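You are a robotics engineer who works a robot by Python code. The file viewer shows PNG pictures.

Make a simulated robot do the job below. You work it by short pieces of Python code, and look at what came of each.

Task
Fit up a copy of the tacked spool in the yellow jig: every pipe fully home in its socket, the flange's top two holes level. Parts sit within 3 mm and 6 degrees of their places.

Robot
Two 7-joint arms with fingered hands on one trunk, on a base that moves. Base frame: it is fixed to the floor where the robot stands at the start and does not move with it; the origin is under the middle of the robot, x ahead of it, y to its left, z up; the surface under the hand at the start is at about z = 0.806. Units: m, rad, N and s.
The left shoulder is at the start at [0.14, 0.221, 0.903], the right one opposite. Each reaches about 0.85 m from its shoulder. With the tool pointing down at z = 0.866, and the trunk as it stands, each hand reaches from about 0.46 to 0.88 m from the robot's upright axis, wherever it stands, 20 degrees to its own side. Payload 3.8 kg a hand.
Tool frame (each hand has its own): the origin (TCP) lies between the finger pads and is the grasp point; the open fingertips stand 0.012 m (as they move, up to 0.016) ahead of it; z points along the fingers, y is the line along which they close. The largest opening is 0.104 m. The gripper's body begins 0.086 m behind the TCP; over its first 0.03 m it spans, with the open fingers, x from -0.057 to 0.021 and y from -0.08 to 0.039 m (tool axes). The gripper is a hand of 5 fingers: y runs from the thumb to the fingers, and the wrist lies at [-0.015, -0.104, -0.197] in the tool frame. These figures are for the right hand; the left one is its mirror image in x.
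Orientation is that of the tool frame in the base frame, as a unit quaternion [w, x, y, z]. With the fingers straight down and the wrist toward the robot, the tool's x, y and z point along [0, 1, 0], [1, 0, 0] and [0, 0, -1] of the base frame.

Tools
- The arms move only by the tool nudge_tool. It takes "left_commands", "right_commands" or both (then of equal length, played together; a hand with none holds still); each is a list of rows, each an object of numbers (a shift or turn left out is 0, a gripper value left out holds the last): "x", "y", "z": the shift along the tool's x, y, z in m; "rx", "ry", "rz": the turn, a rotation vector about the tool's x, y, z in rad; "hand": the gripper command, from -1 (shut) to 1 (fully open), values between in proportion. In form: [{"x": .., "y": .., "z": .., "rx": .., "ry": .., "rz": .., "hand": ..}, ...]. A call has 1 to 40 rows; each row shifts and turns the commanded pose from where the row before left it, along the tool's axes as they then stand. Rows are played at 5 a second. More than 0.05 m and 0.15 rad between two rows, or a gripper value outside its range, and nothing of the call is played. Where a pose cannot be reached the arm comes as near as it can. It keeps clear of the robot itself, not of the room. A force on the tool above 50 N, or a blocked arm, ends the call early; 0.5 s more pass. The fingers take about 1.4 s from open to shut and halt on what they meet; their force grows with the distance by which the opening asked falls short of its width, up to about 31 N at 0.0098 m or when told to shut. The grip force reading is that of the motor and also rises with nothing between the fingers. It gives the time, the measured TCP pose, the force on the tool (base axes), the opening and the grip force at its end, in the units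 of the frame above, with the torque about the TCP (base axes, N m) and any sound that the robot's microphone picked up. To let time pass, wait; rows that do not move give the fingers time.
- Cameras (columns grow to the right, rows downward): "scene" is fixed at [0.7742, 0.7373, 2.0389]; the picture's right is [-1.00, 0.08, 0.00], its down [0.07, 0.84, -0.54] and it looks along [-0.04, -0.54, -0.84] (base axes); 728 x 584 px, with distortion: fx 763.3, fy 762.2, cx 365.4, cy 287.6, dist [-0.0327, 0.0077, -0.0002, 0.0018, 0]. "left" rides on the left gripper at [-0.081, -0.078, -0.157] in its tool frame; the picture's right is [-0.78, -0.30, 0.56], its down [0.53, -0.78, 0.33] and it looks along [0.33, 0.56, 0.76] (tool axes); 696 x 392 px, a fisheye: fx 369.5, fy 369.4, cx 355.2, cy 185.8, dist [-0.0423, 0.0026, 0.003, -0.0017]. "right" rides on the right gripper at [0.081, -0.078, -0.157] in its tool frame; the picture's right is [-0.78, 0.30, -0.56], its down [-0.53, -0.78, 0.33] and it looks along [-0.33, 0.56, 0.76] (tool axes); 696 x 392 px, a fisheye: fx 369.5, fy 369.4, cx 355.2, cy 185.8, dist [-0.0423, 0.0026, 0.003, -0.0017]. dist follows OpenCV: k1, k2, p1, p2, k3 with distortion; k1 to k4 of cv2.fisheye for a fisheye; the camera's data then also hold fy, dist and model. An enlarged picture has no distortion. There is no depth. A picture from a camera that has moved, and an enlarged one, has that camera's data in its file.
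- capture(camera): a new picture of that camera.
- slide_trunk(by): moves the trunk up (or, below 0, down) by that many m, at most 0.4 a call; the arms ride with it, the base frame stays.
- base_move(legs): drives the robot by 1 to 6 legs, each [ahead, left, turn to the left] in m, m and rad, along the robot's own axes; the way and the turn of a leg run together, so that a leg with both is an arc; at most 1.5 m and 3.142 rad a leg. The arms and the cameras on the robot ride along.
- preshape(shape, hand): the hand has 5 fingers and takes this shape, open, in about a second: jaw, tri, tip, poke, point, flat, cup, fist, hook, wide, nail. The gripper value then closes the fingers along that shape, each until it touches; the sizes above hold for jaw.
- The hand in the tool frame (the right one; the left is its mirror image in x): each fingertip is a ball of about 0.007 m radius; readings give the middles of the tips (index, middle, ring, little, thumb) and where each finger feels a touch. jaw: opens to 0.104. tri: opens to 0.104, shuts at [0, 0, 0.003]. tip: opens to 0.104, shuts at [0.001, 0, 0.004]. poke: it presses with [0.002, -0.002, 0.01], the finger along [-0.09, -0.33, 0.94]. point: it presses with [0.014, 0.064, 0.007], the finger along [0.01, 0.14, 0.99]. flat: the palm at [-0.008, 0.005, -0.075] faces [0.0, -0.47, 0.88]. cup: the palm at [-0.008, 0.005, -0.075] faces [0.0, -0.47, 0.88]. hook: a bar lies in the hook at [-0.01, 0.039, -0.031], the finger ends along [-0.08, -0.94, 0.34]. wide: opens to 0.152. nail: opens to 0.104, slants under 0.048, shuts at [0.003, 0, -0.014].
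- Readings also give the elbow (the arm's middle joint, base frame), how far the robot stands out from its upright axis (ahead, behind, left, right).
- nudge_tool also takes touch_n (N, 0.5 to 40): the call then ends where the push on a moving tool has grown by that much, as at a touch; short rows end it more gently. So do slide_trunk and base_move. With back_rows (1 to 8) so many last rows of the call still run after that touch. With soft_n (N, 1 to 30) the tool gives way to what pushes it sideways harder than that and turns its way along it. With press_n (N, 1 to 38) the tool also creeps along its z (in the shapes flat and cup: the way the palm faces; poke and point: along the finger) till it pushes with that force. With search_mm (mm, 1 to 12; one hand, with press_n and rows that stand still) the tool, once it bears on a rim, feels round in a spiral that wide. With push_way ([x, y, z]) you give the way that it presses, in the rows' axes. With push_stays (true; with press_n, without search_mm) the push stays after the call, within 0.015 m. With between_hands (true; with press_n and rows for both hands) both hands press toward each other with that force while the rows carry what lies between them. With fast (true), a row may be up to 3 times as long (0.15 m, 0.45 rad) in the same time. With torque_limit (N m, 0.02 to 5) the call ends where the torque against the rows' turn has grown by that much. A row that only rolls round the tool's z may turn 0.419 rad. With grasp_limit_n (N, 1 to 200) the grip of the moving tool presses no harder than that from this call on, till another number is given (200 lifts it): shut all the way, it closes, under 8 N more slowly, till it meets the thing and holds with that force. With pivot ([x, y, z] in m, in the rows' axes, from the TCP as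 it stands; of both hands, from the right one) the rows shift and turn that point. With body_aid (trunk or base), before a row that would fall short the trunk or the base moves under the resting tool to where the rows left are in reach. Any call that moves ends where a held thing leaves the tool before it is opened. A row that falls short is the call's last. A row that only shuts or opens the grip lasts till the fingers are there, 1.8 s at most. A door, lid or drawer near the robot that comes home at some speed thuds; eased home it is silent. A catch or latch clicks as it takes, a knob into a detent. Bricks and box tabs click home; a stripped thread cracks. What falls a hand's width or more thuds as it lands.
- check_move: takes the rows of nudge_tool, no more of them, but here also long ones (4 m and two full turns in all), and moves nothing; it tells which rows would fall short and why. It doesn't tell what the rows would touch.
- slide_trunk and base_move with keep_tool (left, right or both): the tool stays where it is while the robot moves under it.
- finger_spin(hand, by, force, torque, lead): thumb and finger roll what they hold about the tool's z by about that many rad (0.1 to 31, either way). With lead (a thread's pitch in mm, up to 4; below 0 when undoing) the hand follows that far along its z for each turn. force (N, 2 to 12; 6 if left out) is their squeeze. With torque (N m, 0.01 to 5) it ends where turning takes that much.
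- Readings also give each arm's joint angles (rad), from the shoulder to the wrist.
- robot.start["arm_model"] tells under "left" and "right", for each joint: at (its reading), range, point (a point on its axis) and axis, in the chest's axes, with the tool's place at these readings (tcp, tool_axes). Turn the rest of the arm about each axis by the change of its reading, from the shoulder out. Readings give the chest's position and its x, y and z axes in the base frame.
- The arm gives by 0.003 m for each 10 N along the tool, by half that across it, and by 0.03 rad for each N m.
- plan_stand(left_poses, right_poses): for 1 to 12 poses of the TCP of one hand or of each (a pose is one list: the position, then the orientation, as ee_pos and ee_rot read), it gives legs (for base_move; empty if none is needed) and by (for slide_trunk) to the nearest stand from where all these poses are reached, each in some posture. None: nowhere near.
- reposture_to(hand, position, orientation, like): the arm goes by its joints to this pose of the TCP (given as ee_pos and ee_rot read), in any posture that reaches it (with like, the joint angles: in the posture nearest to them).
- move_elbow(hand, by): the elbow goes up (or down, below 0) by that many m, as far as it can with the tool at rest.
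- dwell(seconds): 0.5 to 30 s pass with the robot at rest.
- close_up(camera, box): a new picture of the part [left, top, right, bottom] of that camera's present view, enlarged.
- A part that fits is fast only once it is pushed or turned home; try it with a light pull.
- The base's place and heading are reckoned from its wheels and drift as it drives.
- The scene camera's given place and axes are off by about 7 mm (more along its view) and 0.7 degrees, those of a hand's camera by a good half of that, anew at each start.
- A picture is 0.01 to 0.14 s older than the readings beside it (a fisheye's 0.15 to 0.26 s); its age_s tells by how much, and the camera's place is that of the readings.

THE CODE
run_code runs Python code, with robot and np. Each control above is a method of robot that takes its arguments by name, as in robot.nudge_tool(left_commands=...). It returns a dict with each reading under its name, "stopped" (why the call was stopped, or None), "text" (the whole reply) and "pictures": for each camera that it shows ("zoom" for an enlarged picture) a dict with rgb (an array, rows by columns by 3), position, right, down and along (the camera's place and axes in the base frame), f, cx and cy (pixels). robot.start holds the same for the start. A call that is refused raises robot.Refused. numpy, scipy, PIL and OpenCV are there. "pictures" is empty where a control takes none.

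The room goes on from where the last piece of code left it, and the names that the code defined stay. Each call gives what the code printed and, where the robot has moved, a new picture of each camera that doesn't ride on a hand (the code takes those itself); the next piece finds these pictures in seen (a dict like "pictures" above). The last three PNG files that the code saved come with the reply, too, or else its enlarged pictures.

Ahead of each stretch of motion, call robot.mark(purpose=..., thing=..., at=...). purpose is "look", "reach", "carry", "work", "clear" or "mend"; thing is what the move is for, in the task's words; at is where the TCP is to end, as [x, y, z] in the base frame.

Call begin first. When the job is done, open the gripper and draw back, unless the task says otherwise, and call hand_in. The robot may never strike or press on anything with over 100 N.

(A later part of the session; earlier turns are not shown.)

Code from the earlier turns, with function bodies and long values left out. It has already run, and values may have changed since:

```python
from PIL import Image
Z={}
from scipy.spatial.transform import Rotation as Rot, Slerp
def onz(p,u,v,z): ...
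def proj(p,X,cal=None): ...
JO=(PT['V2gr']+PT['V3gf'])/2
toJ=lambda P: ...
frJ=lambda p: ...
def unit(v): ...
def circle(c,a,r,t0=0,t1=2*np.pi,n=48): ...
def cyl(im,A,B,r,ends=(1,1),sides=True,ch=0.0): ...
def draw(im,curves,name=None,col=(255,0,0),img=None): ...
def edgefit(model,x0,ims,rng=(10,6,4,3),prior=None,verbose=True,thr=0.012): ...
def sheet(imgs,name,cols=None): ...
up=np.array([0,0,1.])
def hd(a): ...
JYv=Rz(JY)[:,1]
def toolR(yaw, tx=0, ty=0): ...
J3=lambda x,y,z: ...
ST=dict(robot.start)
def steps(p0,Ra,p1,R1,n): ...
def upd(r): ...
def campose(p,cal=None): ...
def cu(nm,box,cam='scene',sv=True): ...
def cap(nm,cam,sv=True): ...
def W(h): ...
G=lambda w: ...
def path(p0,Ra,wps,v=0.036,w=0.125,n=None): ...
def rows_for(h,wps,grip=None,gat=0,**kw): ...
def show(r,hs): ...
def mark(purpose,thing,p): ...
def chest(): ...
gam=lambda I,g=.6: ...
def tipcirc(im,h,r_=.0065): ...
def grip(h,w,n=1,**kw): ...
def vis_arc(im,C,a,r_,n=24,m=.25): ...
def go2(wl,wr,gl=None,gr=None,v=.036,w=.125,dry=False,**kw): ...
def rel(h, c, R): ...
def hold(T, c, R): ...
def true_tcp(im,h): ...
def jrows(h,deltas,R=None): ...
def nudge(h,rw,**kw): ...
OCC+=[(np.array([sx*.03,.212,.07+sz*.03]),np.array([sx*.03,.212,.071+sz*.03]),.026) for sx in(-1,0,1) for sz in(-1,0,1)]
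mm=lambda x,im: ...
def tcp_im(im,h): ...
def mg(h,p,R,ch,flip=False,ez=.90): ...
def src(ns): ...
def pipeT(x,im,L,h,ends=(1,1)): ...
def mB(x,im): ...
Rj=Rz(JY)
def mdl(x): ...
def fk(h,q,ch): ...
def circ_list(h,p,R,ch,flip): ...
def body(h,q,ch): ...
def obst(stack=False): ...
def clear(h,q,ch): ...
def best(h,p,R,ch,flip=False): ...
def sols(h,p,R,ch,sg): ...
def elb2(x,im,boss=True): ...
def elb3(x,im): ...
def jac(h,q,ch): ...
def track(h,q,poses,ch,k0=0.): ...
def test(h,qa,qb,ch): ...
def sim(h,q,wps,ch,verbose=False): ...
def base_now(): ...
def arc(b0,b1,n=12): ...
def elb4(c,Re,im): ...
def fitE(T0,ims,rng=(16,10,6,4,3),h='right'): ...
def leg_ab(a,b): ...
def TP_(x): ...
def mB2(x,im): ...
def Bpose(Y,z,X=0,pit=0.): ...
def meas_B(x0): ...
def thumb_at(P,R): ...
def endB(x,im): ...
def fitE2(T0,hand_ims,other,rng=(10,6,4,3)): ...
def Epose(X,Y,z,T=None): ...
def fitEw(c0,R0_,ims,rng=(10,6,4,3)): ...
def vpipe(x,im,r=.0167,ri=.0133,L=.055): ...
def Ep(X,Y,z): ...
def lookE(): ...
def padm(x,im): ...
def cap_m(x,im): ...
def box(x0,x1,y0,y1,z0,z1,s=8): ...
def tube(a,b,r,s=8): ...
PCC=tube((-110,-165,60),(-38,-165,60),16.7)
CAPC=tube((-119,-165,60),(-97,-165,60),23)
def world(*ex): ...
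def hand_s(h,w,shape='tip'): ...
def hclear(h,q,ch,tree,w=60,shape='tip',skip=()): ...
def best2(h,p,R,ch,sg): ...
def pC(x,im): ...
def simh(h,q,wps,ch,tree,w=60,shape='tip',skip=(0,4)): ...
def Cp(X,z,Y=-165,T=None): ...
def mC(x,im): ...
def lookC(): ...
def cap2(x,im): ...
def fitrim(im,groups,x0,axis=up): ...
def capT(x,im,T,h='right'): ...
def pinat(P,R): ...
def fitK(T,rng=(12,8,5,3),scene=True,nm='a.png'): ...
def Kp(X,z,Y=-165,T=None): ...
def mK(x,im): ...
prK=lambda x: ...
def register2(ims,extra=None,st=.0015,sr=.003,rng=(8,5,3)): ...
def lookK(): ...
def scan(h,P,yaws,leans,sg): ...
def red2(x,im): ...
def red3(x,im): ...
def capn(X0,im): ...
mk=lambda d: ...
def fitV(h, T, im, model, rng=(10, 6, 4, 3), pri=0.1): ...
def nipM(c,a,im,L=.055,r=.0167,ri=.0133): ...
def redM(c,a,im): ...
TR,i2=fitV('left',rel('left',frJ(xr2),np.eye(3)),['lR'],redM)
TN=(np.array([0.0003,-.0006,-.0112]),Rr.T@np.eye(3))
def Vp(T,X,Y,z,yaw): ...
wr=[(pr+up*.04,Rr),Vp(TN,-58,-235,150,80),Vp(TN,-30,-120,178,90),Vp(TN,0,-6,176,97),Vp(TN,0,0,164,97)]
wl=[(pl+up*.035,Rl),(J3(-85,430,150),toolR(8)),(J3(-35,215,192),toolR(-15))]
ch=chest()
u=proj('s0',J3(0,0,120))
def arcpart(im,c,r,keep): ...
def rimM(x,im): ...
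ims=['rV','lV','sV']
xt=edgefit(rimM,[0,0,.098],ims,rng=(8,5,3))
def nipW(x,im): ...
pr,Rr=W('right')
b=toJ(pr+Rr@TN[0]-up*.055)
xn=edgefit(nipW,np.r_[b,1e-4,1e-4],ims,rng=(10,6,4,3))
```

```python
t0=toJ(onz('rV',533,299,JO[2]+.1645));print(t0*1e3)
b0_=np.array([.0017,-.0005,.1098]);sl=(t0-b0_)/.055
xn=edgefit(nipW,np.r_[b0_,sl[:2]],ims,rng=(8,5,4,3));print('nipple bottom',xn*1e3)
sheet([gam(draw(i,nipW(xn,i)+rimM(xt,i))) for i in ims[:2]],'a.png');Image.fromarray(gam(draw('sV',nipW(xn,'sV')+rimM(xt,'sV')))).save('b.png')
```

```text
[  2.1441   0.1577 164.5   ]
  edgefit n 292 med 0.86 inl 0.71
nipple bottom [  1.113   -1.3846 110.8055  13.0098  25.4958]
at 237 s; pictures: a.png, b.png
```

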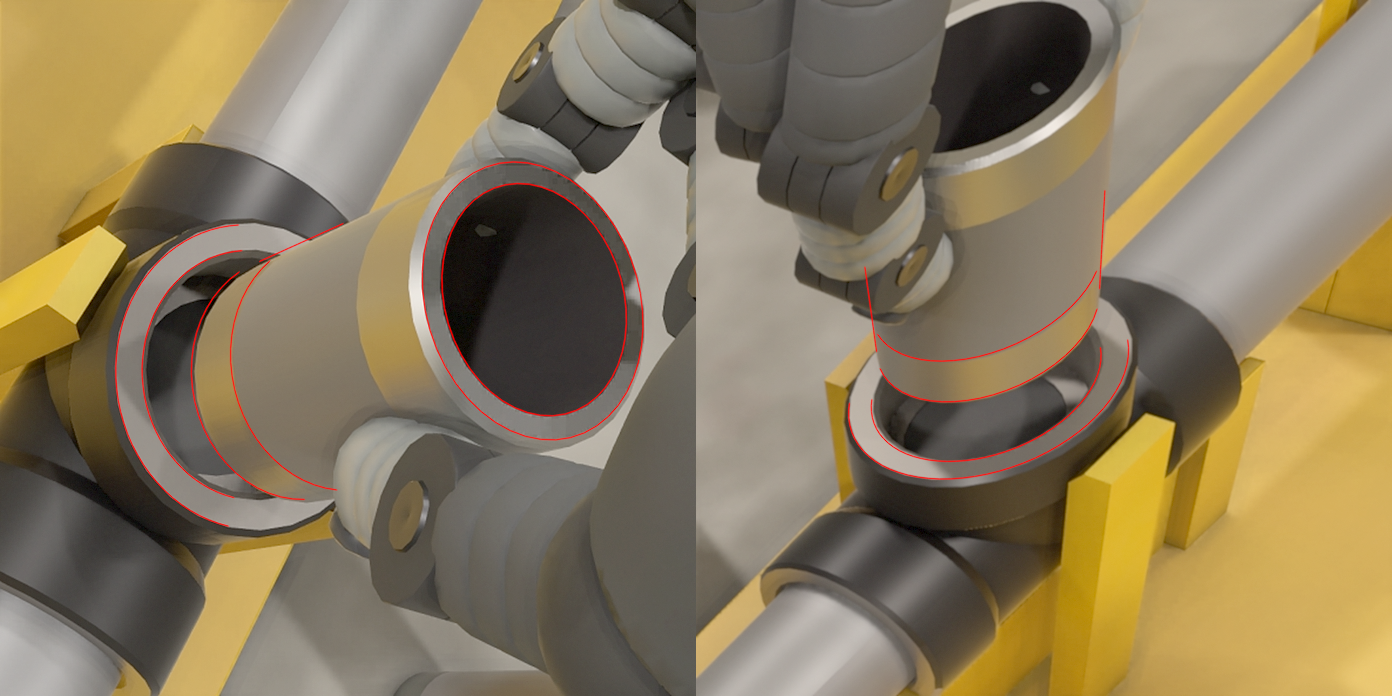

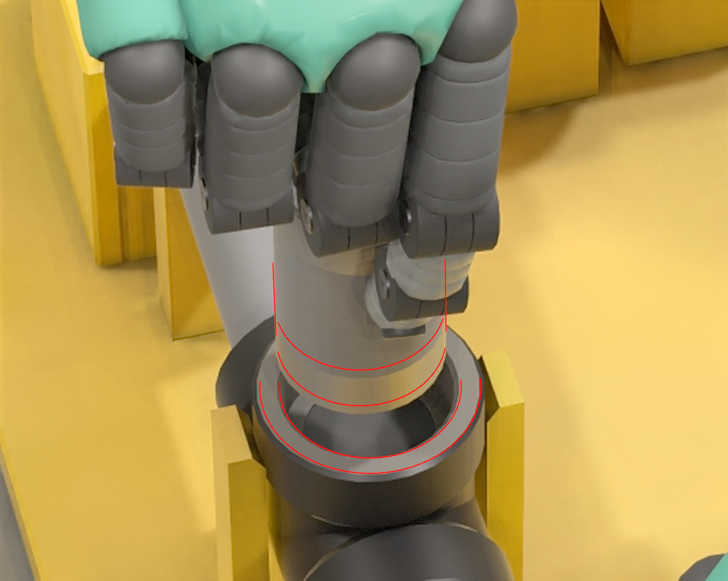

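```python
def place_T(h,b,a):   # bottom centre and axis -> T with z along the part
    p,R=W(h);x=unit(np.cross(R[:,1],a));return rel(h,b,np.c_[x,np.cross(a,x),a]),np.c_[x,np.cross(a,x),a]
def upright(Rm):
    a=Rm[:,2];ax=np.cross(a,up);return Rot.from_rotvec(unit(ax)*np.arcsin(np.linalg.norm(ax))).as_matrix()@Rm
TNb,Rm=place_T('right',J3(1.2,-.8,110.3),Rj@unit([.008,.02,1]));Ru=upright(Rm)
p,R=W('right');a=hold(TNb,J3(-.1,.6,101),Ru)
mark('work','nipple',hold(TNb,J3(0,.6,85.5),Ru)[0])
rw=steps(p,R,*a,2)+jrows('right',[(0,0,-1.7)]*3+[(0,0,-2.5)]*6,R=a[1])
r=nudge('right',rw,touch_n=8)
p,R=W('right');print('bottom',toJ(p+R@TNb[0])*1e3)
cu('rV',[255,190,405,330],'right',sv=False);cu('lV',[525,0,625,100],'left',sv=False);sheet([gam(Z['rV']['rgb']),gam(Z['lV']['rgb'])],'a.png')
```

```text
t 239.7 stopped None
right J [ -1.3   0.4 126.5] y [-0.115  0.993  0.019] z [ 0.011  0.021 -1.   ] F [-0.8 -0.4  5.5] M [-0.01  0.02 -0.04] open 0.0222 gf 31.4
   q [2.494, 0.651, -1.487, 1.58, -0.792, 1.375, 2.477] elbow [-165. -348.  203.] 
   tips [[-0.5, 19.6, 3.8], [-8.8, -3.5, -59.1], [-24.7, -5.4, -65.4], [-36.9, -5.2, -71.0], [0.1, -21.3, 3.2]]
  > left_touch: [[0.0, 0.0141, 0.0031], -, -, -, [0.0009, -0.0174, 0.0023]]
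  > right_touch: [[0.0003, 0.0163, 0.0041], -, -, -, [0.0006, -0.0172, 0.0024]]
  > right joints allow a turn about the tool's z of: [0.524, -1.047]
  > stops so far: 1
bottom [-0.0846 -0.6624 84.9703]
at 240 s; pictures: scene, a.png
```

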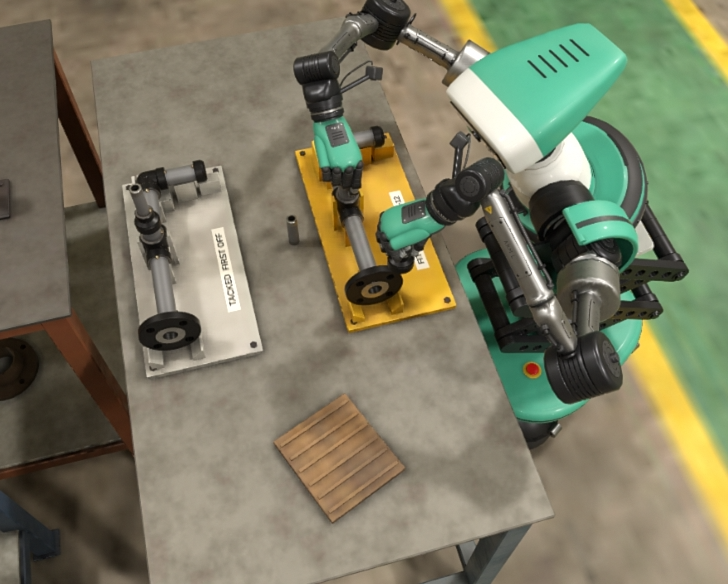

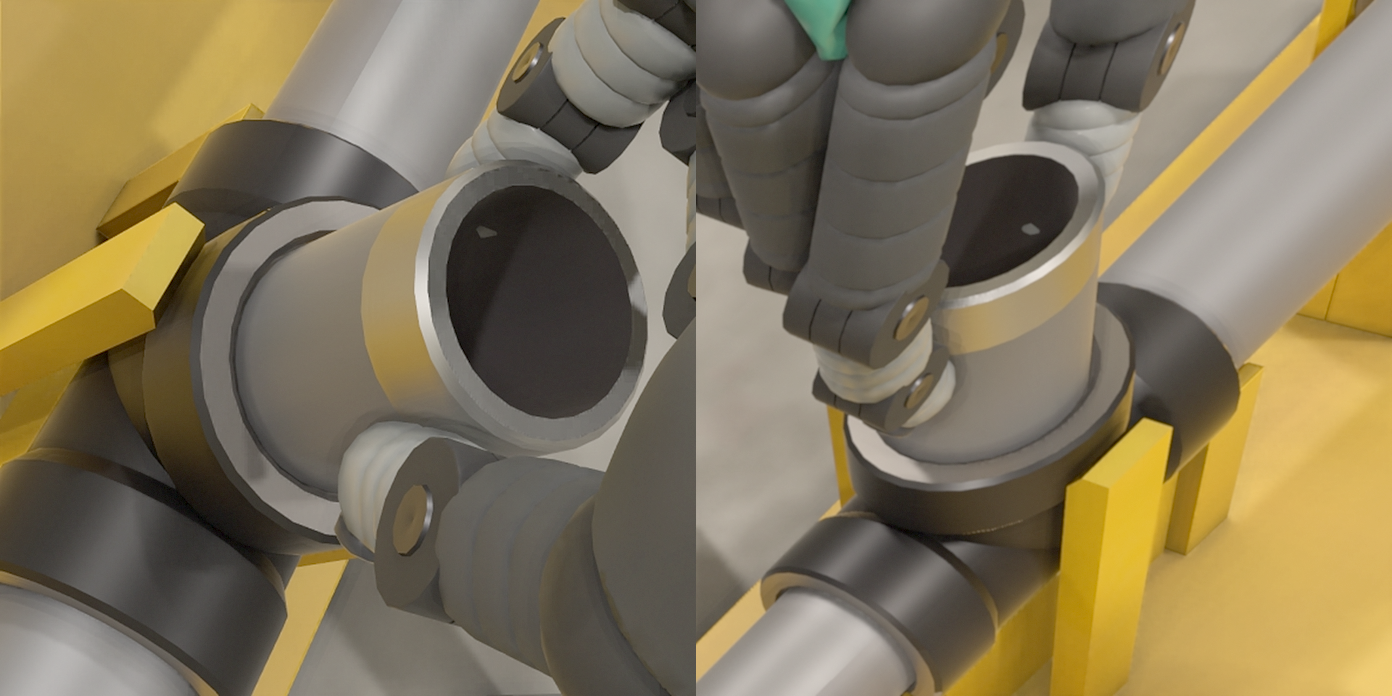

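```python
cu('lS',[465,5,535,80],'left',sv=False);Z['lS']['true']=Z['l20a']['true']
u=proj('s0',J3(112,3,30));cu('sS',[u[0]-22,u[1]-20,u[0]+22,u[1]+20],sv=False)
def smW(x,im):
    c=frJ(x[:3]);return cyl(im,c-up*.075,c,.01065,ends=(1,0),ch=.0008)+[circle(c,up,.0099),circle(c,up,x[3])]
xs=edgefit(smW,[.1125,.0033,.0635,.0075],['lS','sS'],rng=(14,8,5,3));print(xs*1e3)
sheet([draw(i,smW(xs,i)) for i in('lS','sS')],'a.png')
def pairclear(wl,wr,v=.032,wL=44,wR=60):
    n=max(len(rows_for('left',wl,v=v)[0]),len(rows_for('right',wr,v=v)[0]));ol=path(*W('left'),wl,v=v,n=n)[1];orr=path(*W('right'),wr,v=v,n=n)[1]
    SL,SR=hand_s('left',wL),hand_s('right',wR);o=[]
    for (pl,Rl),(pr,Rr) in zip(ol,orr):
        A=pl*1e3+SL[:,:3]@Rl.T;B=pr*1e3+SR[:,:3]@Rr.T;o.append(int((np.linalg.norm(A[:,None]-B[None],axis=2)-SL[:,3:4]-SR[None,:,3]).min()))
    print('hand-hand',o)
pr,Rr=W('right');RS=toolR(118);tS=frJ(xs[:3])-up*.018-RS@np.array([0,-.0005,.0033])
wr=[(pr+up*.035,Rr),(J3(70,-4,160),toolR(110)),(tS+up*.05,RS),(tS,RS)]
wl=[(J3(-30,150,194),toolR(-25)),Vp(TR,-6,30,196,-46),Vp(TR,0,.5,190,-50)]
NIPC=tube((0,0,98),(0,0,140),16.7);tr3=world(PCC,CAPC,NIPC)
simh('right',ST['right_joint angles'],wr,ch,tr3,62,skip=());simh('left',ST['left_joint angles'],wl+[Vp(TR,0,.5,166,-50)],ch,tr3,42,skip=());pairclear(wl,wr)
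go2(wl,wr,dry=True,v=.032)
```

```text
edgefit n 286 med 0.5 inl 0.71
[112.6455   2.8866  62.5014   7.2038]
marg 0.16(J6) clear (6, 4) at 0/14 err 0 q [2.29, 0.23, -1.52, 0.8, -0.82, 1.71, 1.79] el [-108.0, -232.0, 165.0] [6, 14, 18, 43, 61, 45, 38]
marg 0.26(J6) clear (14, 0) at 14/15 err 0 q [2.44, 0.52, -1.23, 1.71, 1.74, -1.44, 0.45] el [-139.0, 369.0, 205.0] [70, 70, 81, 93, 61, 44, 38, 14]
hand-hand [143, 127, 98, 72, 59, 48, 55, 59, 66, 57]
CHECK 9 every row is in reach
at 240 s; pictures: scene, a.png
```

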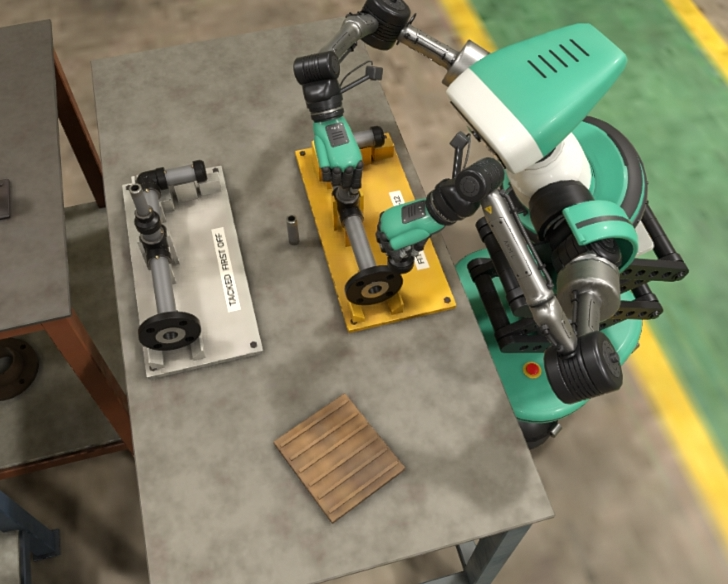

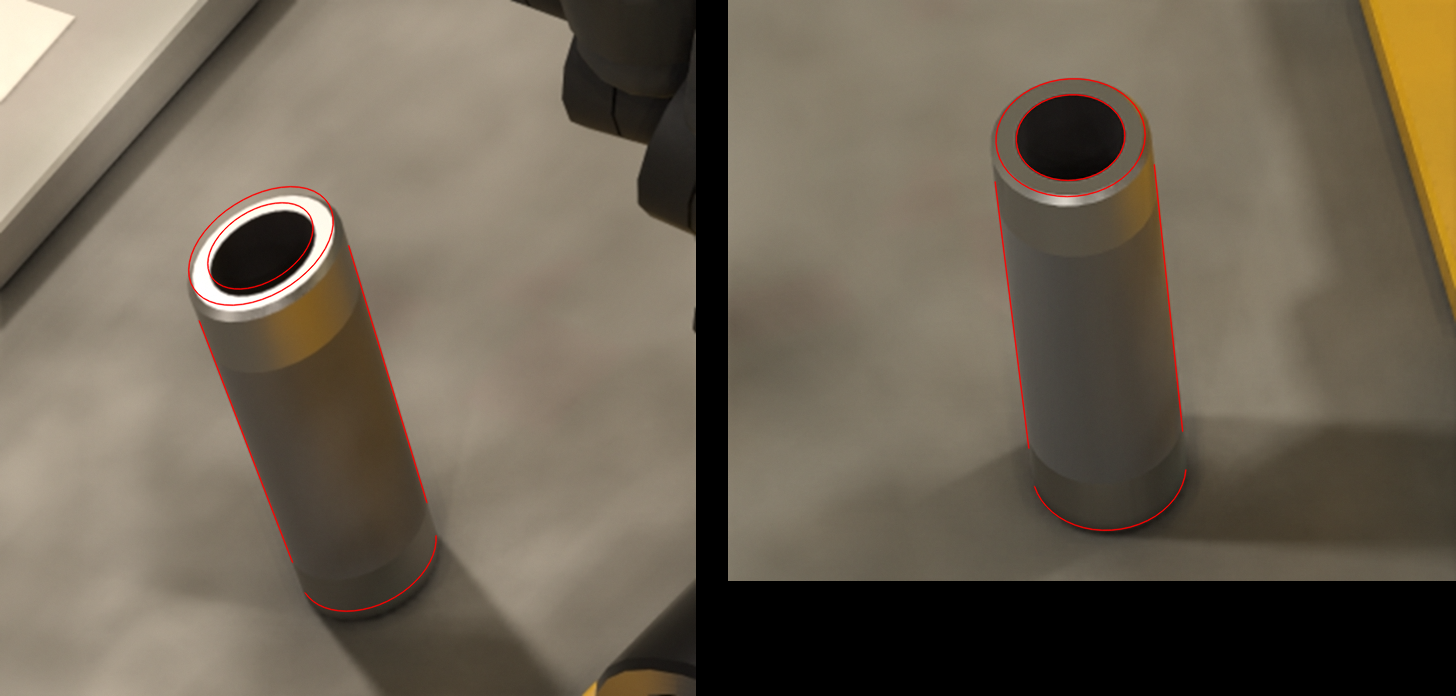

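```python
pr,Rr=W('right')
mark('clear','nipple',pr+up*.035)
grip('right',.048)
pr,Rr=W('right');wr[0]=(pr+up*.035,Rr)
mark('carry','reducer',Vp(TR,0,.5,166,-50)[0])
r=go2(wl,wr,v=.026)
```

```text
t 242.2 stopped None
right J [ -0.4   0.6 126.4] y [-0.117  0.993  0.018] z [ 0.01   0.019 -1.   ] F [-0.3  0.5  0.7] M [-0.02  0.    0.01] open 0.0476 gf 0.1
   q [2.496, 0.651, -1.487, 1.578, -0.791, 1.379, 2.478] elbow [-165. -348.  203.] 
   tips [[-0.4, 31.0, 3.3], [-7.7, -3.2, -48.4], [-24.9, -7.4, -56.2], [-37.8, -8.1, -62.6], [-0.5, -31.5, 2.6]]
  > left_mean force: [0.0, -0.13, -1.96]
  > left_touch: [[-0.0001, 0.0143, 0.0026], -, -, -, [-0.0004, -0.0168, 0.0032]]
  > right_mean force: [-0.04, 0.11, 0.2]
  > right joints allow a turn about the tool's z of: [0.524, -1.047]
  > stops so far: 1
t 244.9 stopped None
left J [  0.4  -2.  187.9] y [ 0.644 -0.765  0.005] z [-0.004 -0.01  -1.   ] F [-0.6  0.  -1.5] M [-0.03  0.02  0.01] open 0.0226 gf 31.2
   q [2.492, 0.482, -1.204, 1.632, 1.77, -1.484, 0.433] elbow [-138.  361.  213.] 
   tips [[0.1, 17.5, 3.0], [7.9, -2.5, -59.2], [25.1, -4.9, -65.6], [36.7, -4.8, -70.7], [-0.3, -22.0, 2.8]]
right J [110.1   4.2  43.7] y [-0.469  0.883  0.004] z [-0.002  0.004 -1.   ] F [0.1 0.7 0.2] M [ 0.02 -0.   -0.02] open 0.0476 gf 0.1
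   q [2.286, 0.246, -1.497, 0.836, -0.836, 1.702, 1.806] elbow [-106. -236.  160.] 
   tips [[-0.4, 31.0, 3.3], [-7.7, -3.2, -48.4], [-25.0, -7.4, -54.1], [-36.0, -9.3, -62.2], [-0.5, -31.5, 2.6]]
  > left_touch: [[-0.0006, 0.0141, 0.0033], -, -, -, [-0.0002, -0.0179, 0.0027]]
  > left joints allow a turn about the tool's z of: [1.571, -1.745]
  > right joints allow a turn about the tool's z of: [1.047, -0.349]
  > stops so far: 1
at 245 s; pictures: scene
```

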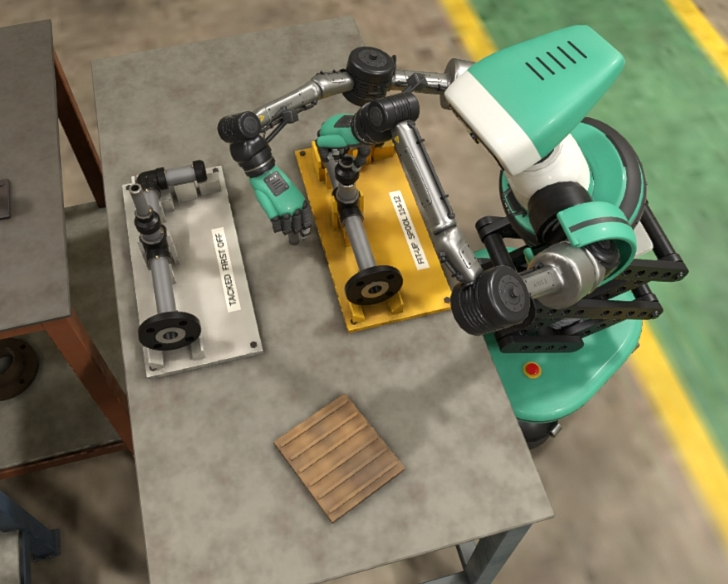

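```python
cap('l21','left');cap('r21','right');u=proj('s0',J3(0,0,145));cu('sV',[u[0]-32,u[1]-32,u[0]+32,u[1]+28]);
```

```text
at 245 s; pictures: l21.png, r21.png, sV.png
```

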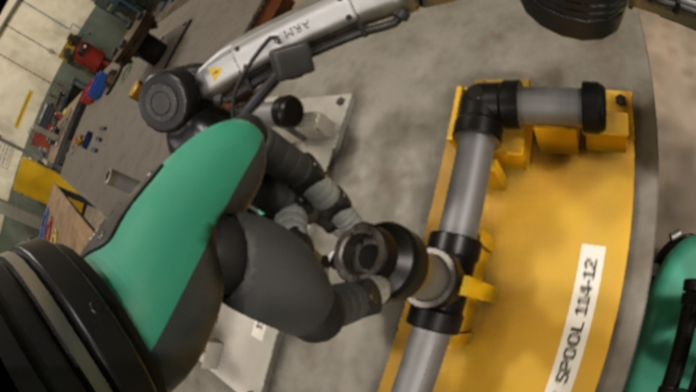

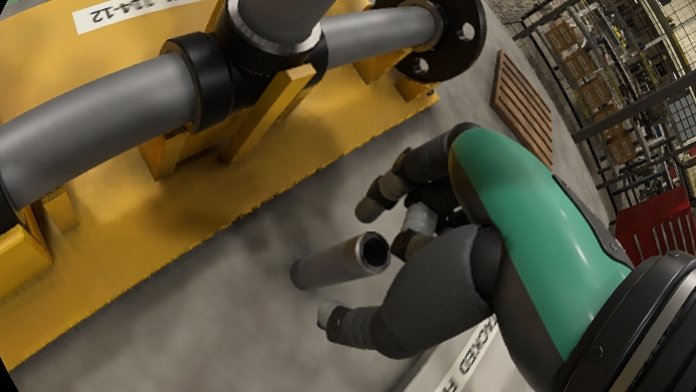

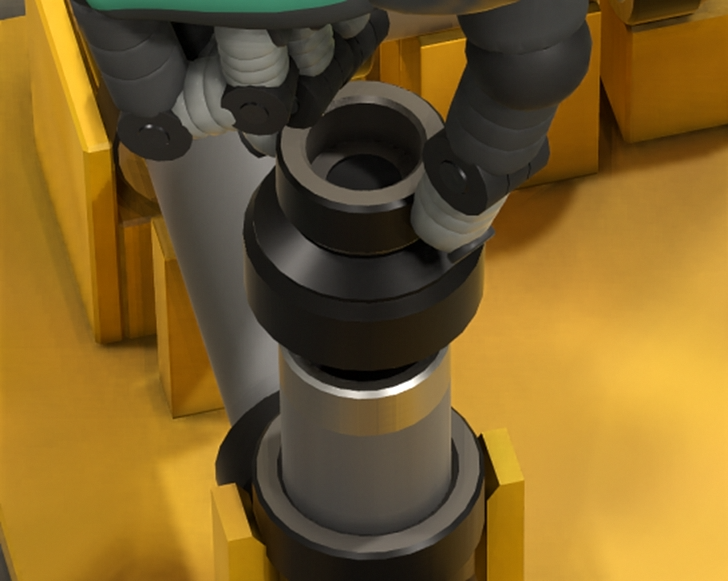

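```python
cu('l21a',[440,70,650,280],'left',sv=False);cu('l21b',[380,200,620,392],'left',sv=False);cu('lV',[325,200,475,330],'left',sv=False)
n0=len(OCC);OCC.append((np.array([0,0,.155]),np.array([0,0,.185]),.027))
register2(['l21a','l21b','lV']);del OCC[n0:]
print(toJ(true_tcp('lV','left')[0])*1e3,toJ(W('left')[0])*1e3)
def nipT(x,im):
    c=frJ(x[:3]);b=frJ([x[3],x[4],.0987]);a=unit(c-b);o,_=campose(Z[im]);v=unit((o-J3(0,0,98))*[1,1,0]);w=np.cross(up,v);t=np.radians(np.linspace(-70,70,30));E=np.outer(np.cos(t),v)+np.outer(np.sin(t),w)
    out=[b+.0219*E,b+.018*E]
    if im[0]=='s': out+=[c+.0159*E,c-a*.012+.0167*E]+cyl(im,b+a*.005,c,.0167,ends=(0,0))
    else: out+=cyl(im,b,b+a*.018,.0167,ends=(0,0))
    return out
xnt=edgefit(nipT,[0,.0005,.140,0,.0005],['lV','sV'],rng=(8,5,3),prior=lambda x:[(x[2]-.1402)/.0003]);print('nipple top',xnt*1e3)
def redW(x,im):
    b=frJ(x[:3]);a=Rj@unit([x[3],x[4],1]);c=b+a*.0395
    o=[vis_arc(im,b+a*.001,a,.0229,m=.3),vis_arc(im,b+a*.015,a,.0229,m=.3),vis_arc(im,c-a*.0115,a,.0167,m=.6),circle(c,a,.01565),circle(c,a,.012)]
    if im[0]=='s': o+=cyl(im,b,b+a*.015,.0229,ends=(0,0))
    return o
pl,Rl=W('left');b=toJ(pl+Rl@TR[0]-up*.0395);print(b*1e3)
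x1=edgefit(redW,np.r_[b,1e-4,1e-4],['lV'],rng=(10,6,4,3));print('reducer bottom',x1*1e3)
x2=edgefit(redW,x1,['lV','sV'],rng=(10,6,4,3));print('reducer bottom',x2*1e3)
sheet([gam(draw(i,redW(x2,i)+nipT(xnt,i))) for i in('lV','sV')],'a.png')
```

```text
reg n 660 shift J mm [-0.3  1.4 -0.2] rot [0.11 0.01 0.01]
[  0.072   -0.303  187.6255] [  0.3814  -2.0141 187.8508]
  edgefit n 255 med 0.76 inl 0.77
nipple top [  0.7076  -0.1307 139.2287  -0.0294   0.6213]
[ -0.0571  -1.5603 151.0791]
  edgefit n 159 med 0.46 inl 0.81
reducer bottom [ -0.8899  -0.4277 150.9869  -1.9358   3.9691]
  edgefit n 348 med 1.45 inl 0.51
reducer bottom [ -0.5995  -0.5676 150.5858  -3.0989   6.8909]
at 245 s; pictures: a.png
```

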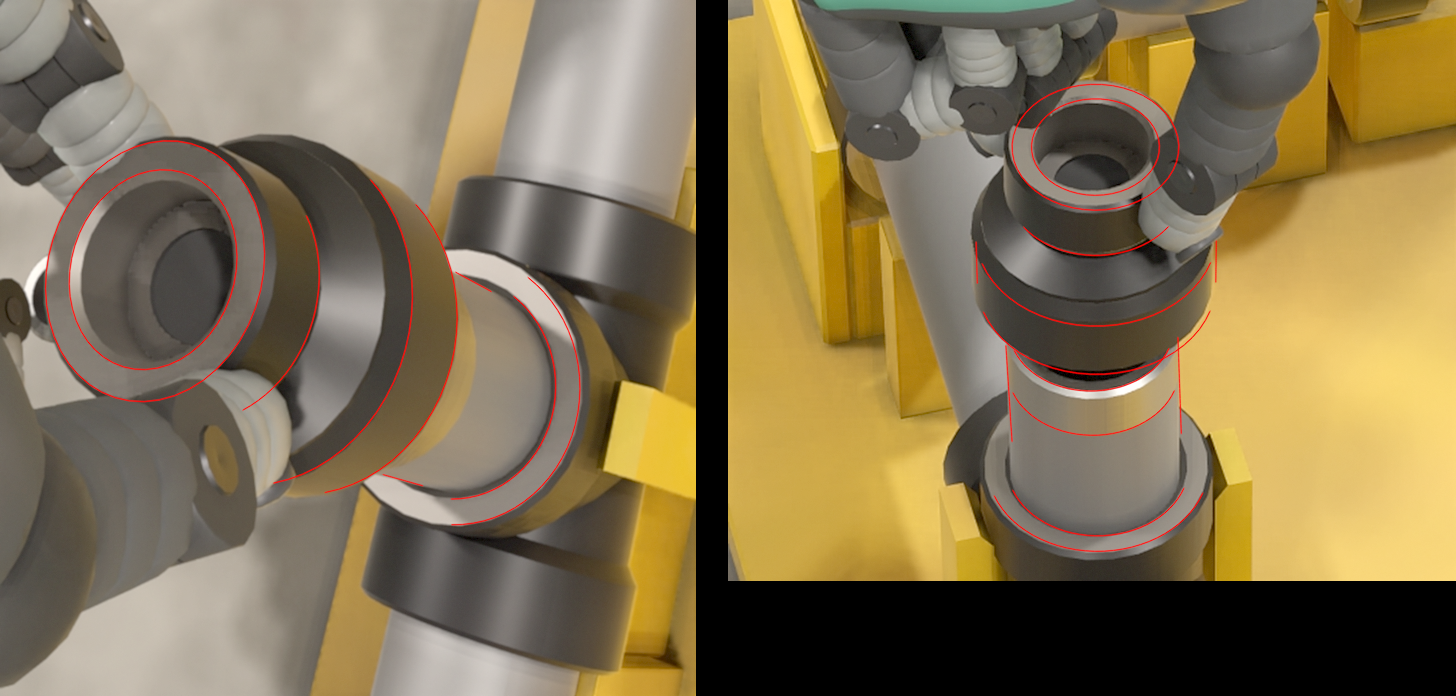

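```python
TRb,Rm=place_T('left',J3(-.7,-.5,150.9),up);
p,R=W('left');a=hold(TRb,J3(0,.4,142.5),Rm)
mark('work','reducer',hold(TRb,J3(0,.4,127),Rm)[0])
rw=steps(p,R,*a,2)+jrows('left',[(0,0,-1.7)]*3+[(0,0,-2.5)]*6,R=a[1])
r=nudge('left',rw,touch_n=9)
p,R=W('left');print('bottom',toJ(p+R@TRb[0])*1e3)
u=proj('s0',J3(0,0,145));cu('sV',[u[0]-32,u[1]-32,u[0]+32,u[1]+28],sv=False);cu('r21z',[200,0,360,110],'right',sv=False);sheet([gam(Z['sV']['rgb']),gam(Z['r21z']['rgb'])],'a.png')
```

```text
t 247.4 stopped None
left J [  0.7  -1.3 161.9] y [ 0.643 -0.766  0.005] z [-0.005 -0.011 -1.   ] F [-0.5 -0.1  3.7] M [0.01 0.05 0.01] open 0.0227 gf 30.9
   q [2.442, 0.517, -1.216, 1.707, 1.735, -1.445, 0.454] elbow [-138.  364.  200.] 
   tips [[0.1, 17.5, 3.0], [7.9, -2.5, -59.2], [25.1, -4.9, -65.6], [36.7, -4.8, -70.7], [-0.3, -22.0, 2.8]]
  > left_touch: [[-0.0002, 0.0143, 0.0029], -, -, -, [-0.0006, -0.0171, 0.0027]]
  > left joints allow a turn about the tool's z of: [1.745, -1.92]
  > stops so far: 1
bottom [ -0.4712   0.1681 124.9623]
at 247 s; pictures: scene, a.png
```

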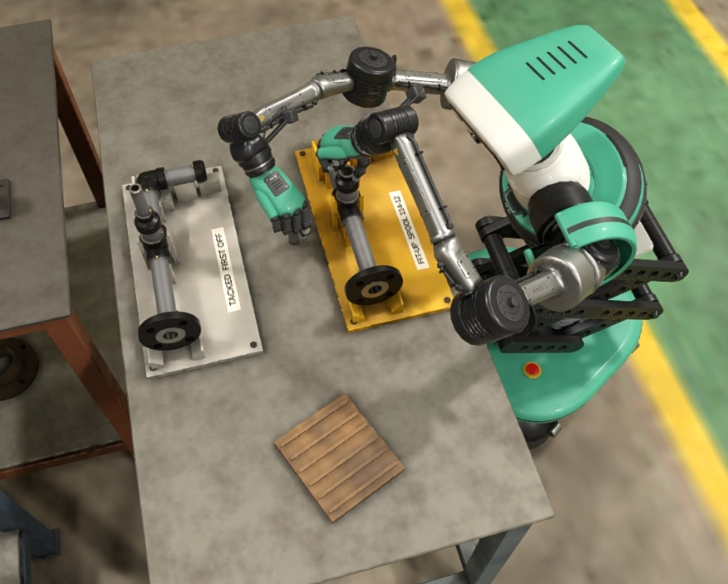

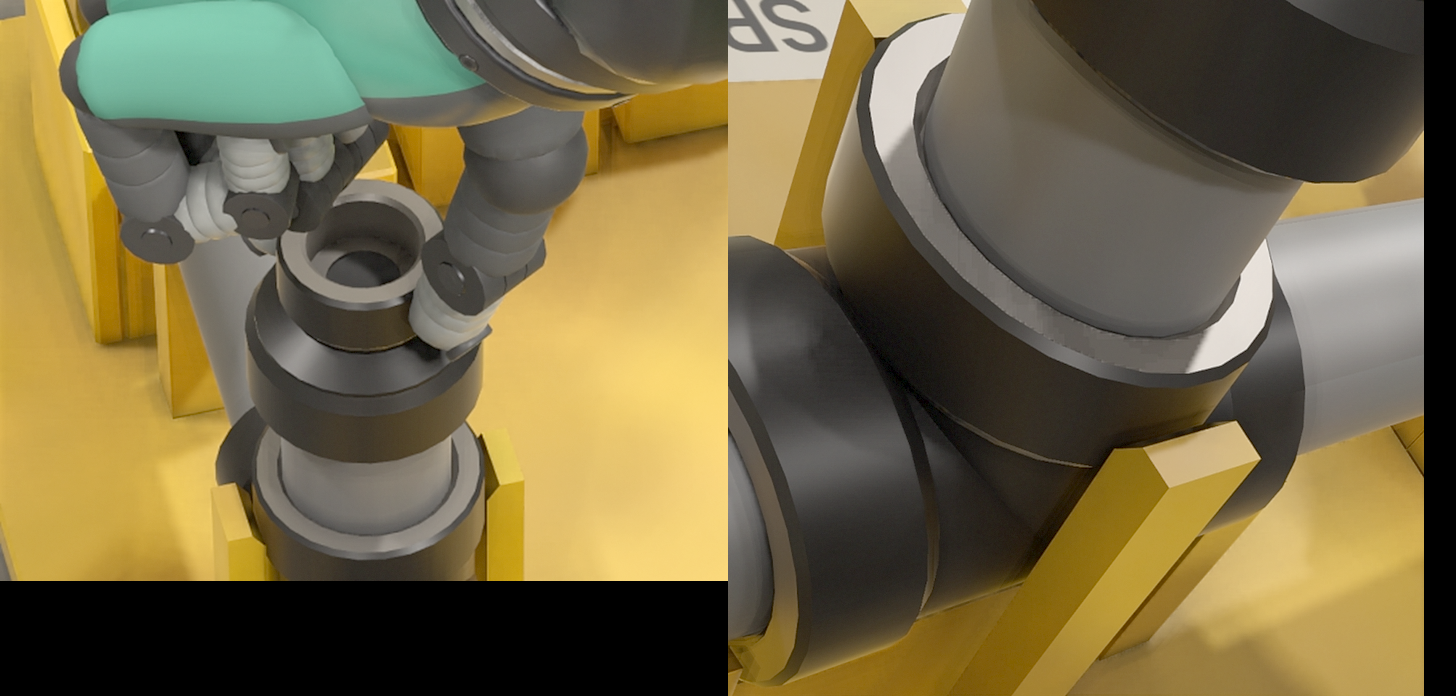

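```python
x2=edgefit(lambda x,im:redW([x[0],x[1],x[2],0,0],im),[0.0005,.0004,.1265],['sV'],rng=(8,5,3),prior=lambda x:[(x[1]-.0004)/.0001]);print('reducer bottom (scene)',x2*1e3)
u=proj('s0',J3(372,0,145));cu('sV2',[u[0]-32,u[1]-32,u[0]+32,u[1]+28],sv=False)
x3=edgefit(lambda x,im:redW([x[0],x[1],x[2],0,0],im)[:3]+redW([x[0],x[1],x[2],0,0],im)[5:],[.372,0,.127],['sV2'],rng=(12,8,5,3),prior=lambda x:[(x[1])/.0001]);print('ref',x3*1e3)
cu('rS',[275,200,410,320],'right',sv=False)
def smM(c,a,im): return cyl(im,c-a*.075,c-a*.03,.01065,ends=(1,0),ch=.0008)+[circle(c,a,.0099),circle(c,a,.0072),vis_arc(im,c-a*.009,a,.01065),vis_arc(im,c-a*.066,a,.01065)]
Image.fromarray(gam(draw('rS',smM(frJ(xs[:3]),up,'rS')+tipcirc('rS','right')))).save('a.png')
sheet([gam(draw('sV',redW([*x2,0,0],'sV'))),gam(draw('sV2',redW([*x3,0,0],'sV2')))],'b.png')
```

```text
edgefit n 198 med 0.46 inl 0.8
reducer bottom (scene) [  0.5947   0.3815 125.5197]
  edgefit n 112 med 0.49 inl 0.83
ref [372.7034  -0.0158 125.0839]
at 247 s; pictures: a.png, b.png
```

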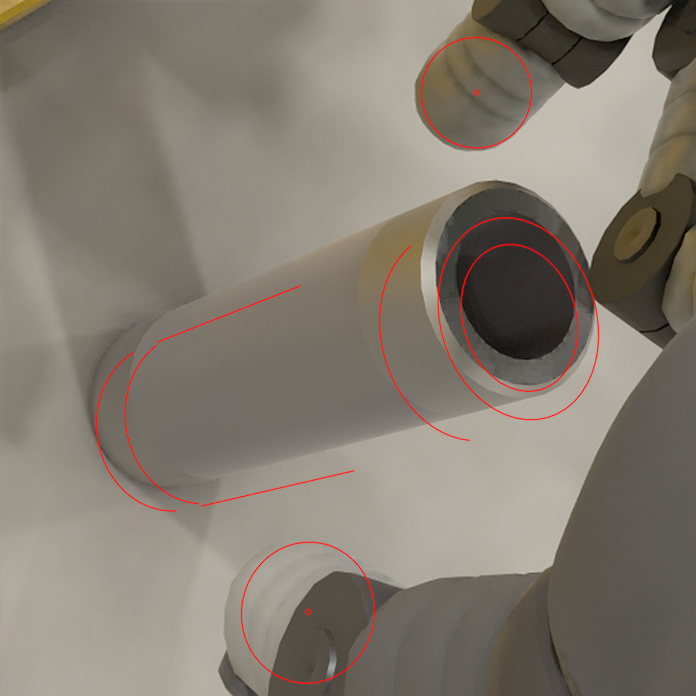

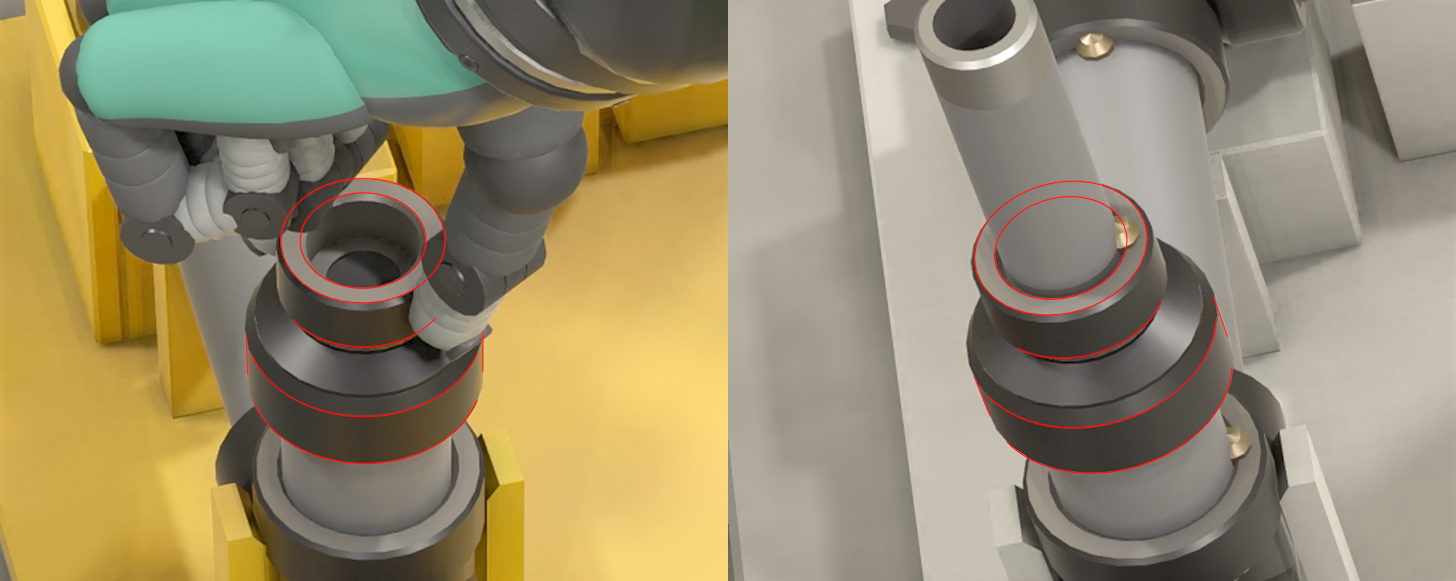

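```python
t0=toJ(onz('rS',515,287,JO[2]+.0625))
xs2=edgefit(lambda x,im:smM(frJ(x),up,im),t0,['rS'],rng=(8,5,3));print(xs2*1e3)
pr,Rr=W('right');dr=Rr.T@(frJ(xs2)-up*.018-pr)-np.array([0,-.0005,.0033]);print(dr*1e3)
Image.fromarray(gam(draw('rS',smM(frJ(xs2),up,'rS')))).save('a.png')
pl,Rl=W('left')
wl=[(pl+up*.035,Rl),(J3(-25,90,232),toolR(-35,4)),(J3(-50,195,245),toolR(-15,10))]
simh('left',ST['left_joint angles'],wl,chest(),world(PCC,CAPC,tube((0,0,98),(0,0,141),23),tube((0,0,141),(0,0,165),16.7)),62,skip=());
```

```text
edgefit n 168 med 0.96 inl 0.71
[109.7909   3.7819  63.7297]
[ 0.7028 -0.2821 -4.9189]
marg 0.27(J6) clear (6, 4) at 0/15 err 0 q [2.67, 1.02, -1.11, 1.99, 1.71, -1.74, 0.81] el [-243.0, 484.0, 204.0] [6, 20, 37, 53, 84, 118, 127, 127]
at 247 s; pictures: a.png
```

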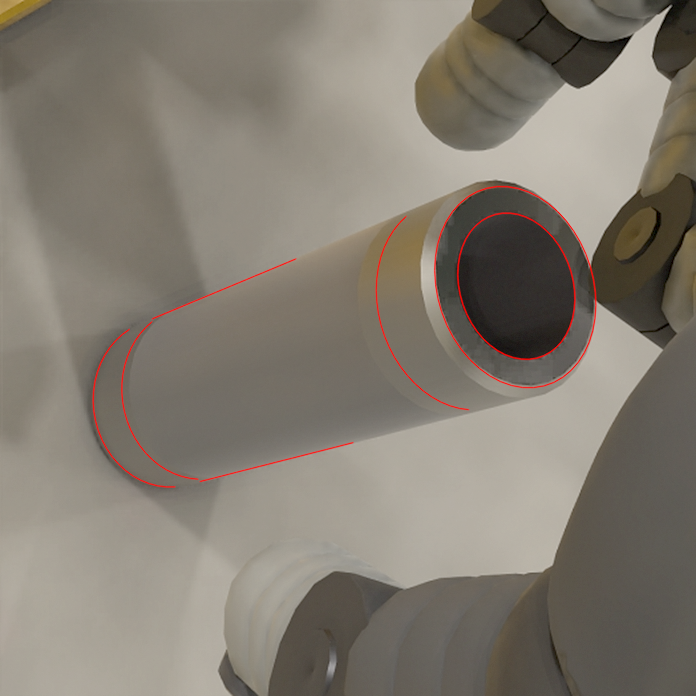

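```python
mark('reach','small pipe',pr+up*.004)
r=upd(robot.nudge_tool(left_commands=[{'x':0.},{'hand':G(.048)}],right_commands=mk(dr*[1,1,.8])));show(r,['left','right'])
def smM(c,a,im): return cyl(im,c-a*.075,c-a*.03,.01065,ends=(1,0),ch=.0008)+[circle(c,a,.0098),circle(c,a,.0072),vis_arc(im,c-a*.012,a,.01065,m=.6),vis_arc(im,c-a*.063,a,.01065,m=.5)]
cu('rS',[275,200,410,320],'right',sv=False)
pr,Rr=W('right');TS0=rel('right',frJ(xs2),np.eye(3));TS,i1=fitV('right',TS0,['rS'],smM);sheet(i1,'a.png')
u=proj('s0',J3(372,0,200));cu('sV3',[u[0]-25,u[1]-22,u[0]+25,u[1]+25],sv=False)
x3=edgefit(lambda x,im:[circle(frJ(x),up,.0098),circle(frJ(x),up,.0072),vis_arc(im,frJ(x)-up*.012,up,.01065)],[.3727,0,.229],['sV3'],rng=(20,12,8,5,3),prior=lambda x:[(x[1])/.00005]);print('ref top',x3*1e3)
draw('sV3',[circle(frJ(x3),up,.0098),circle(frJ(x3),up,.0072),vis_arc('sV3',frJ(x3)-up*.012,up,.01065),vis_arc('sV3',frJ(x3)-up*.063,up,.01065)],'b.png');
```

```text
t 249.7 stopped None
left J [  2.4  -0.  160.4] y [ 0.644 -0.765  0.005] z [-0.006 -0.012 -1.   ] F [ 0.3  0.5 -0.1] M [ 0.04  0.   -0.01] open 0.0483 gf 0.0
   q [2.44, 0.517, -1.218, 1.709, 1.735, -1.445, 0.454] elbow [-138.  364.  200.] 
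   tips [[-0.4, 30.4, 3.8], [9.1, -3.0, -47.5], [25.5, -7.4, -55.5], [35.9, -8.0, -61.5], [-0.1, -32.4, 2.5]]
right J [110.4   3.5  47.9] y [-0.468  0.884  0.005] z [-0.002  0.005 -1.   ] F [ 0.1 -0.6  0.3] M [ 0.01  0.03 -0.01] open 0.0145 gf 30.6
   q [2.292, 0.243, -1.496, 0.831, -0.834, 1.709, 1.808] elbow [-107. -237.  158.] 
   tips [[1.2, 14.9, 3.7], [-8.0, -3.4, -51.9], [-24.5, -6.8, -59.6], [-35.9, -8.2, -65.1], [-0.2, -15.7, 2.4]]
  > right_touch: [[0.0009, 0.0092, 0.0037], -, -, -, [0.0004, -0.0111, 0.0016]]
  > left joints allow a turn about the tool's z of: [1.745, -1.92]
  > right joints allow a turn about the tool's z of: [1.047, -0.349]
  > stops so far: 1
  edgefit n 200 med 0.5 inl 0.88
right top J [110.8   2.5  64.9] axis [-0.001  0.009  1.   ] in tool [  0.1  -1.  -17. ] [-0.004  0.014 -1.   ]
  edgefit n 116 med 0.27 inl 0.97
ref top [372.7699  -0.0008 229.0405]
at 250 s; pictures: scene, a.png, b.png
```

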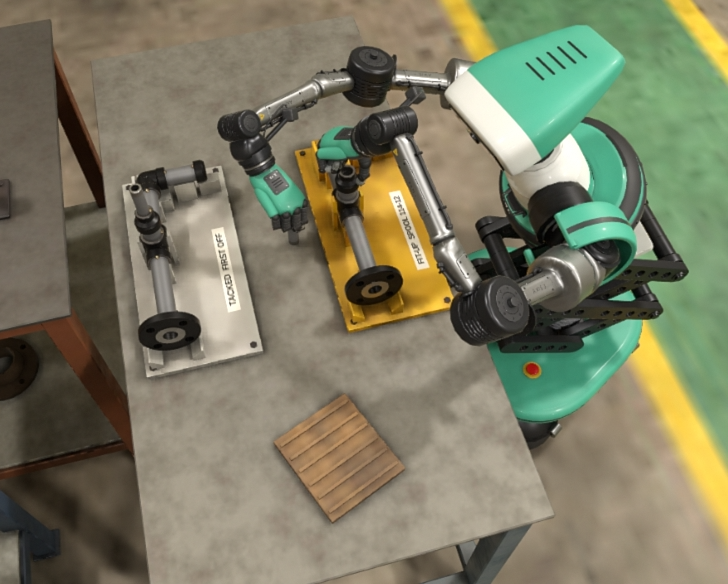

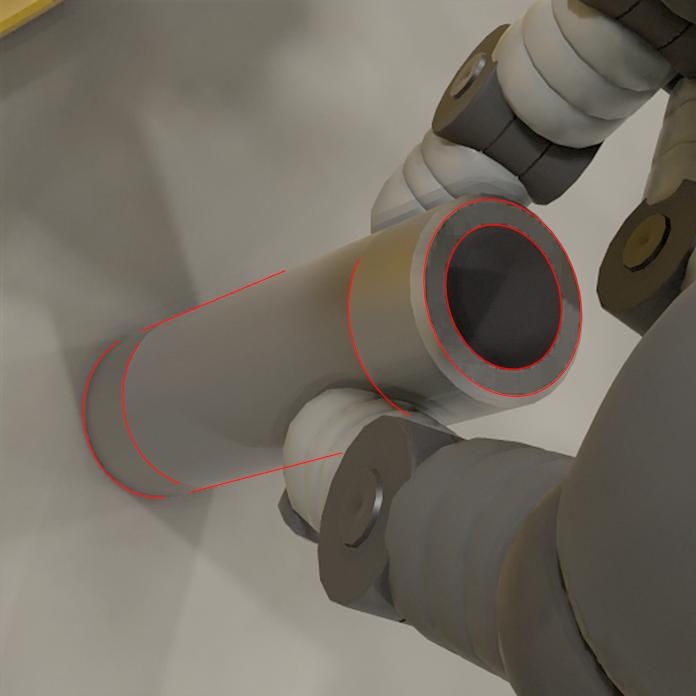

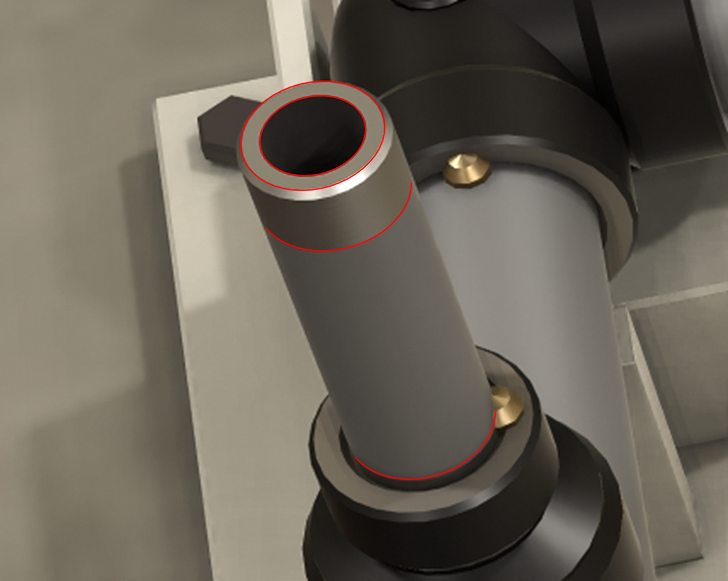

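```python
pr,Rr=W('right');pl,Rl=W('left');TS=(np.array([.0002,-.0008,-.0163]),Rr.T@np.eye(3))
wl=[(pl+up*.035,Rl),(J3(-25,90,232),toolR(-35,4)),(J3(-50,195,245),toolR(-15,10))]
wr=[(pr+up*.05,Rr),Vp(TS,88,2,205,108),Vp(TS,52,1,256,102),Vp(TS,8,.4,260,97),Vp(TS,0,.4,251,97)]
STK1=np.vstack([tube((0,0,98),(0,0,141),23),tube((0,0,141),(0,0,165),16.7)]);tr4=world(PCC,CAPC,STK1)
simh('right',ST['right_joint angles'],wr+[Vp(TS,0,.4,229,97)],chest(),tr4,32,skip=());pairclear(wl,wr,v=.03,wL=62,wR=32)
n=max(len(rows_for('left',wl,v=.03)[0]),len(rows_for('right',wr,v=.03)[0]))
for pp_,RR_ in path(pr,Rr,wr,v=.03,n=n)[1]: print((toJ(pp_+RR_@TS[0]-up*.075)*1e3).round(),end='')
go2(wl,wr,dry=True,v=.03)
```

```text
marg 0.16(J6) clear (35, 32) at 0/17 err 0 q [2.61, 0.5, -1.41, 1.3, -0.73, 1.58, 2.5] el [-161.0, -309.0, 237.0] [35, 39, 49, 63, 64, 69, 70, 63, 37]
hand-hand [43, 43, 43, 42, 46, 43, 49, 67, 88, 110, 123]
[111.   3. -11.][111.   3.   3.][111.   3.  30.][109.   3.  60.][102.   2.  90.][ 92.   2. 119.][ 81.   2. 147.][ 63.   1. 175.][ 38.   1. 183.][  9.   0. 185.][ -0.   0. 176.]CHECK 10 every row is in reach
at 250 s; pictures: scene
```

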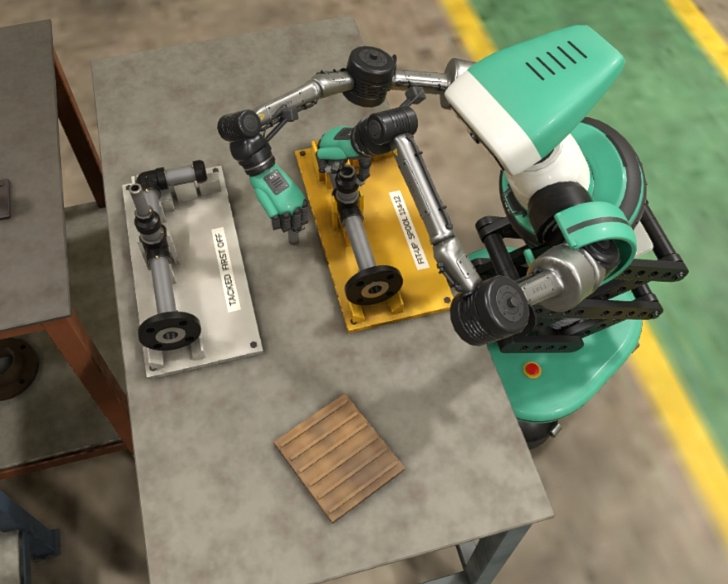

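```python
mark('carry','small pipe',Vp(TS,0,.4,229,97)[0])
r=go2(wl,wr,v=.028)
```

```text
t 252.4 stopped None
left J [-50.  195.1 244.2] y [ 0.948 -0.263  0.177] z [ 0.171 -0.044 -0.984] F [ 0.3 -0.6  0. ] M [-0.02  0.02  0.  ] open 0.0483 gf 0.1
   q [2.656, 1.026, -1.117, 2.005, 1.709, -1.717, 0.805] elbow [-246.  488.  204.] 
   tips [[-0.4, 30.4, 3.8], [9.1, -3.0, -47.5], [25.5, -7.4, -55.5], [35.9, -8.0, -61.5], [-0.1, -32.4, 2.5]]
right J [  0.7   2.3 234.2] y [-0.128  0.992  0.003] z [-0.002  0.003 -1.   ] F [-0.2 -0.5 -1.4] M [ 0.03 -0.01  0.  ] open 0.0142 gf 31.5
   q [2.621, 0.461, -1.403, 1.213, -0.73, 1.634, 2.484] elbow [-161. -296.  249.] 
   tips [[1.2, 14.9, 3.7], [-8.4, -1.9, -59.2], [-24.9, -3.8, -65.9], [-37.1, -5.1, -69.8], [0.6, -14.9, 1.3]]
  > right_touch: [[0.0012, 0.0104, 0.0036], -, -, -, [0.0016, -0.0111, 0.0021]]
  > left joints allow a turn about the tool's z of: [2.094, -0.698]
  > right joints allow a turn about the tool's z of: [0.524, -0.524]
  > stops so far: 1
at 252 s; pictures: scene
```

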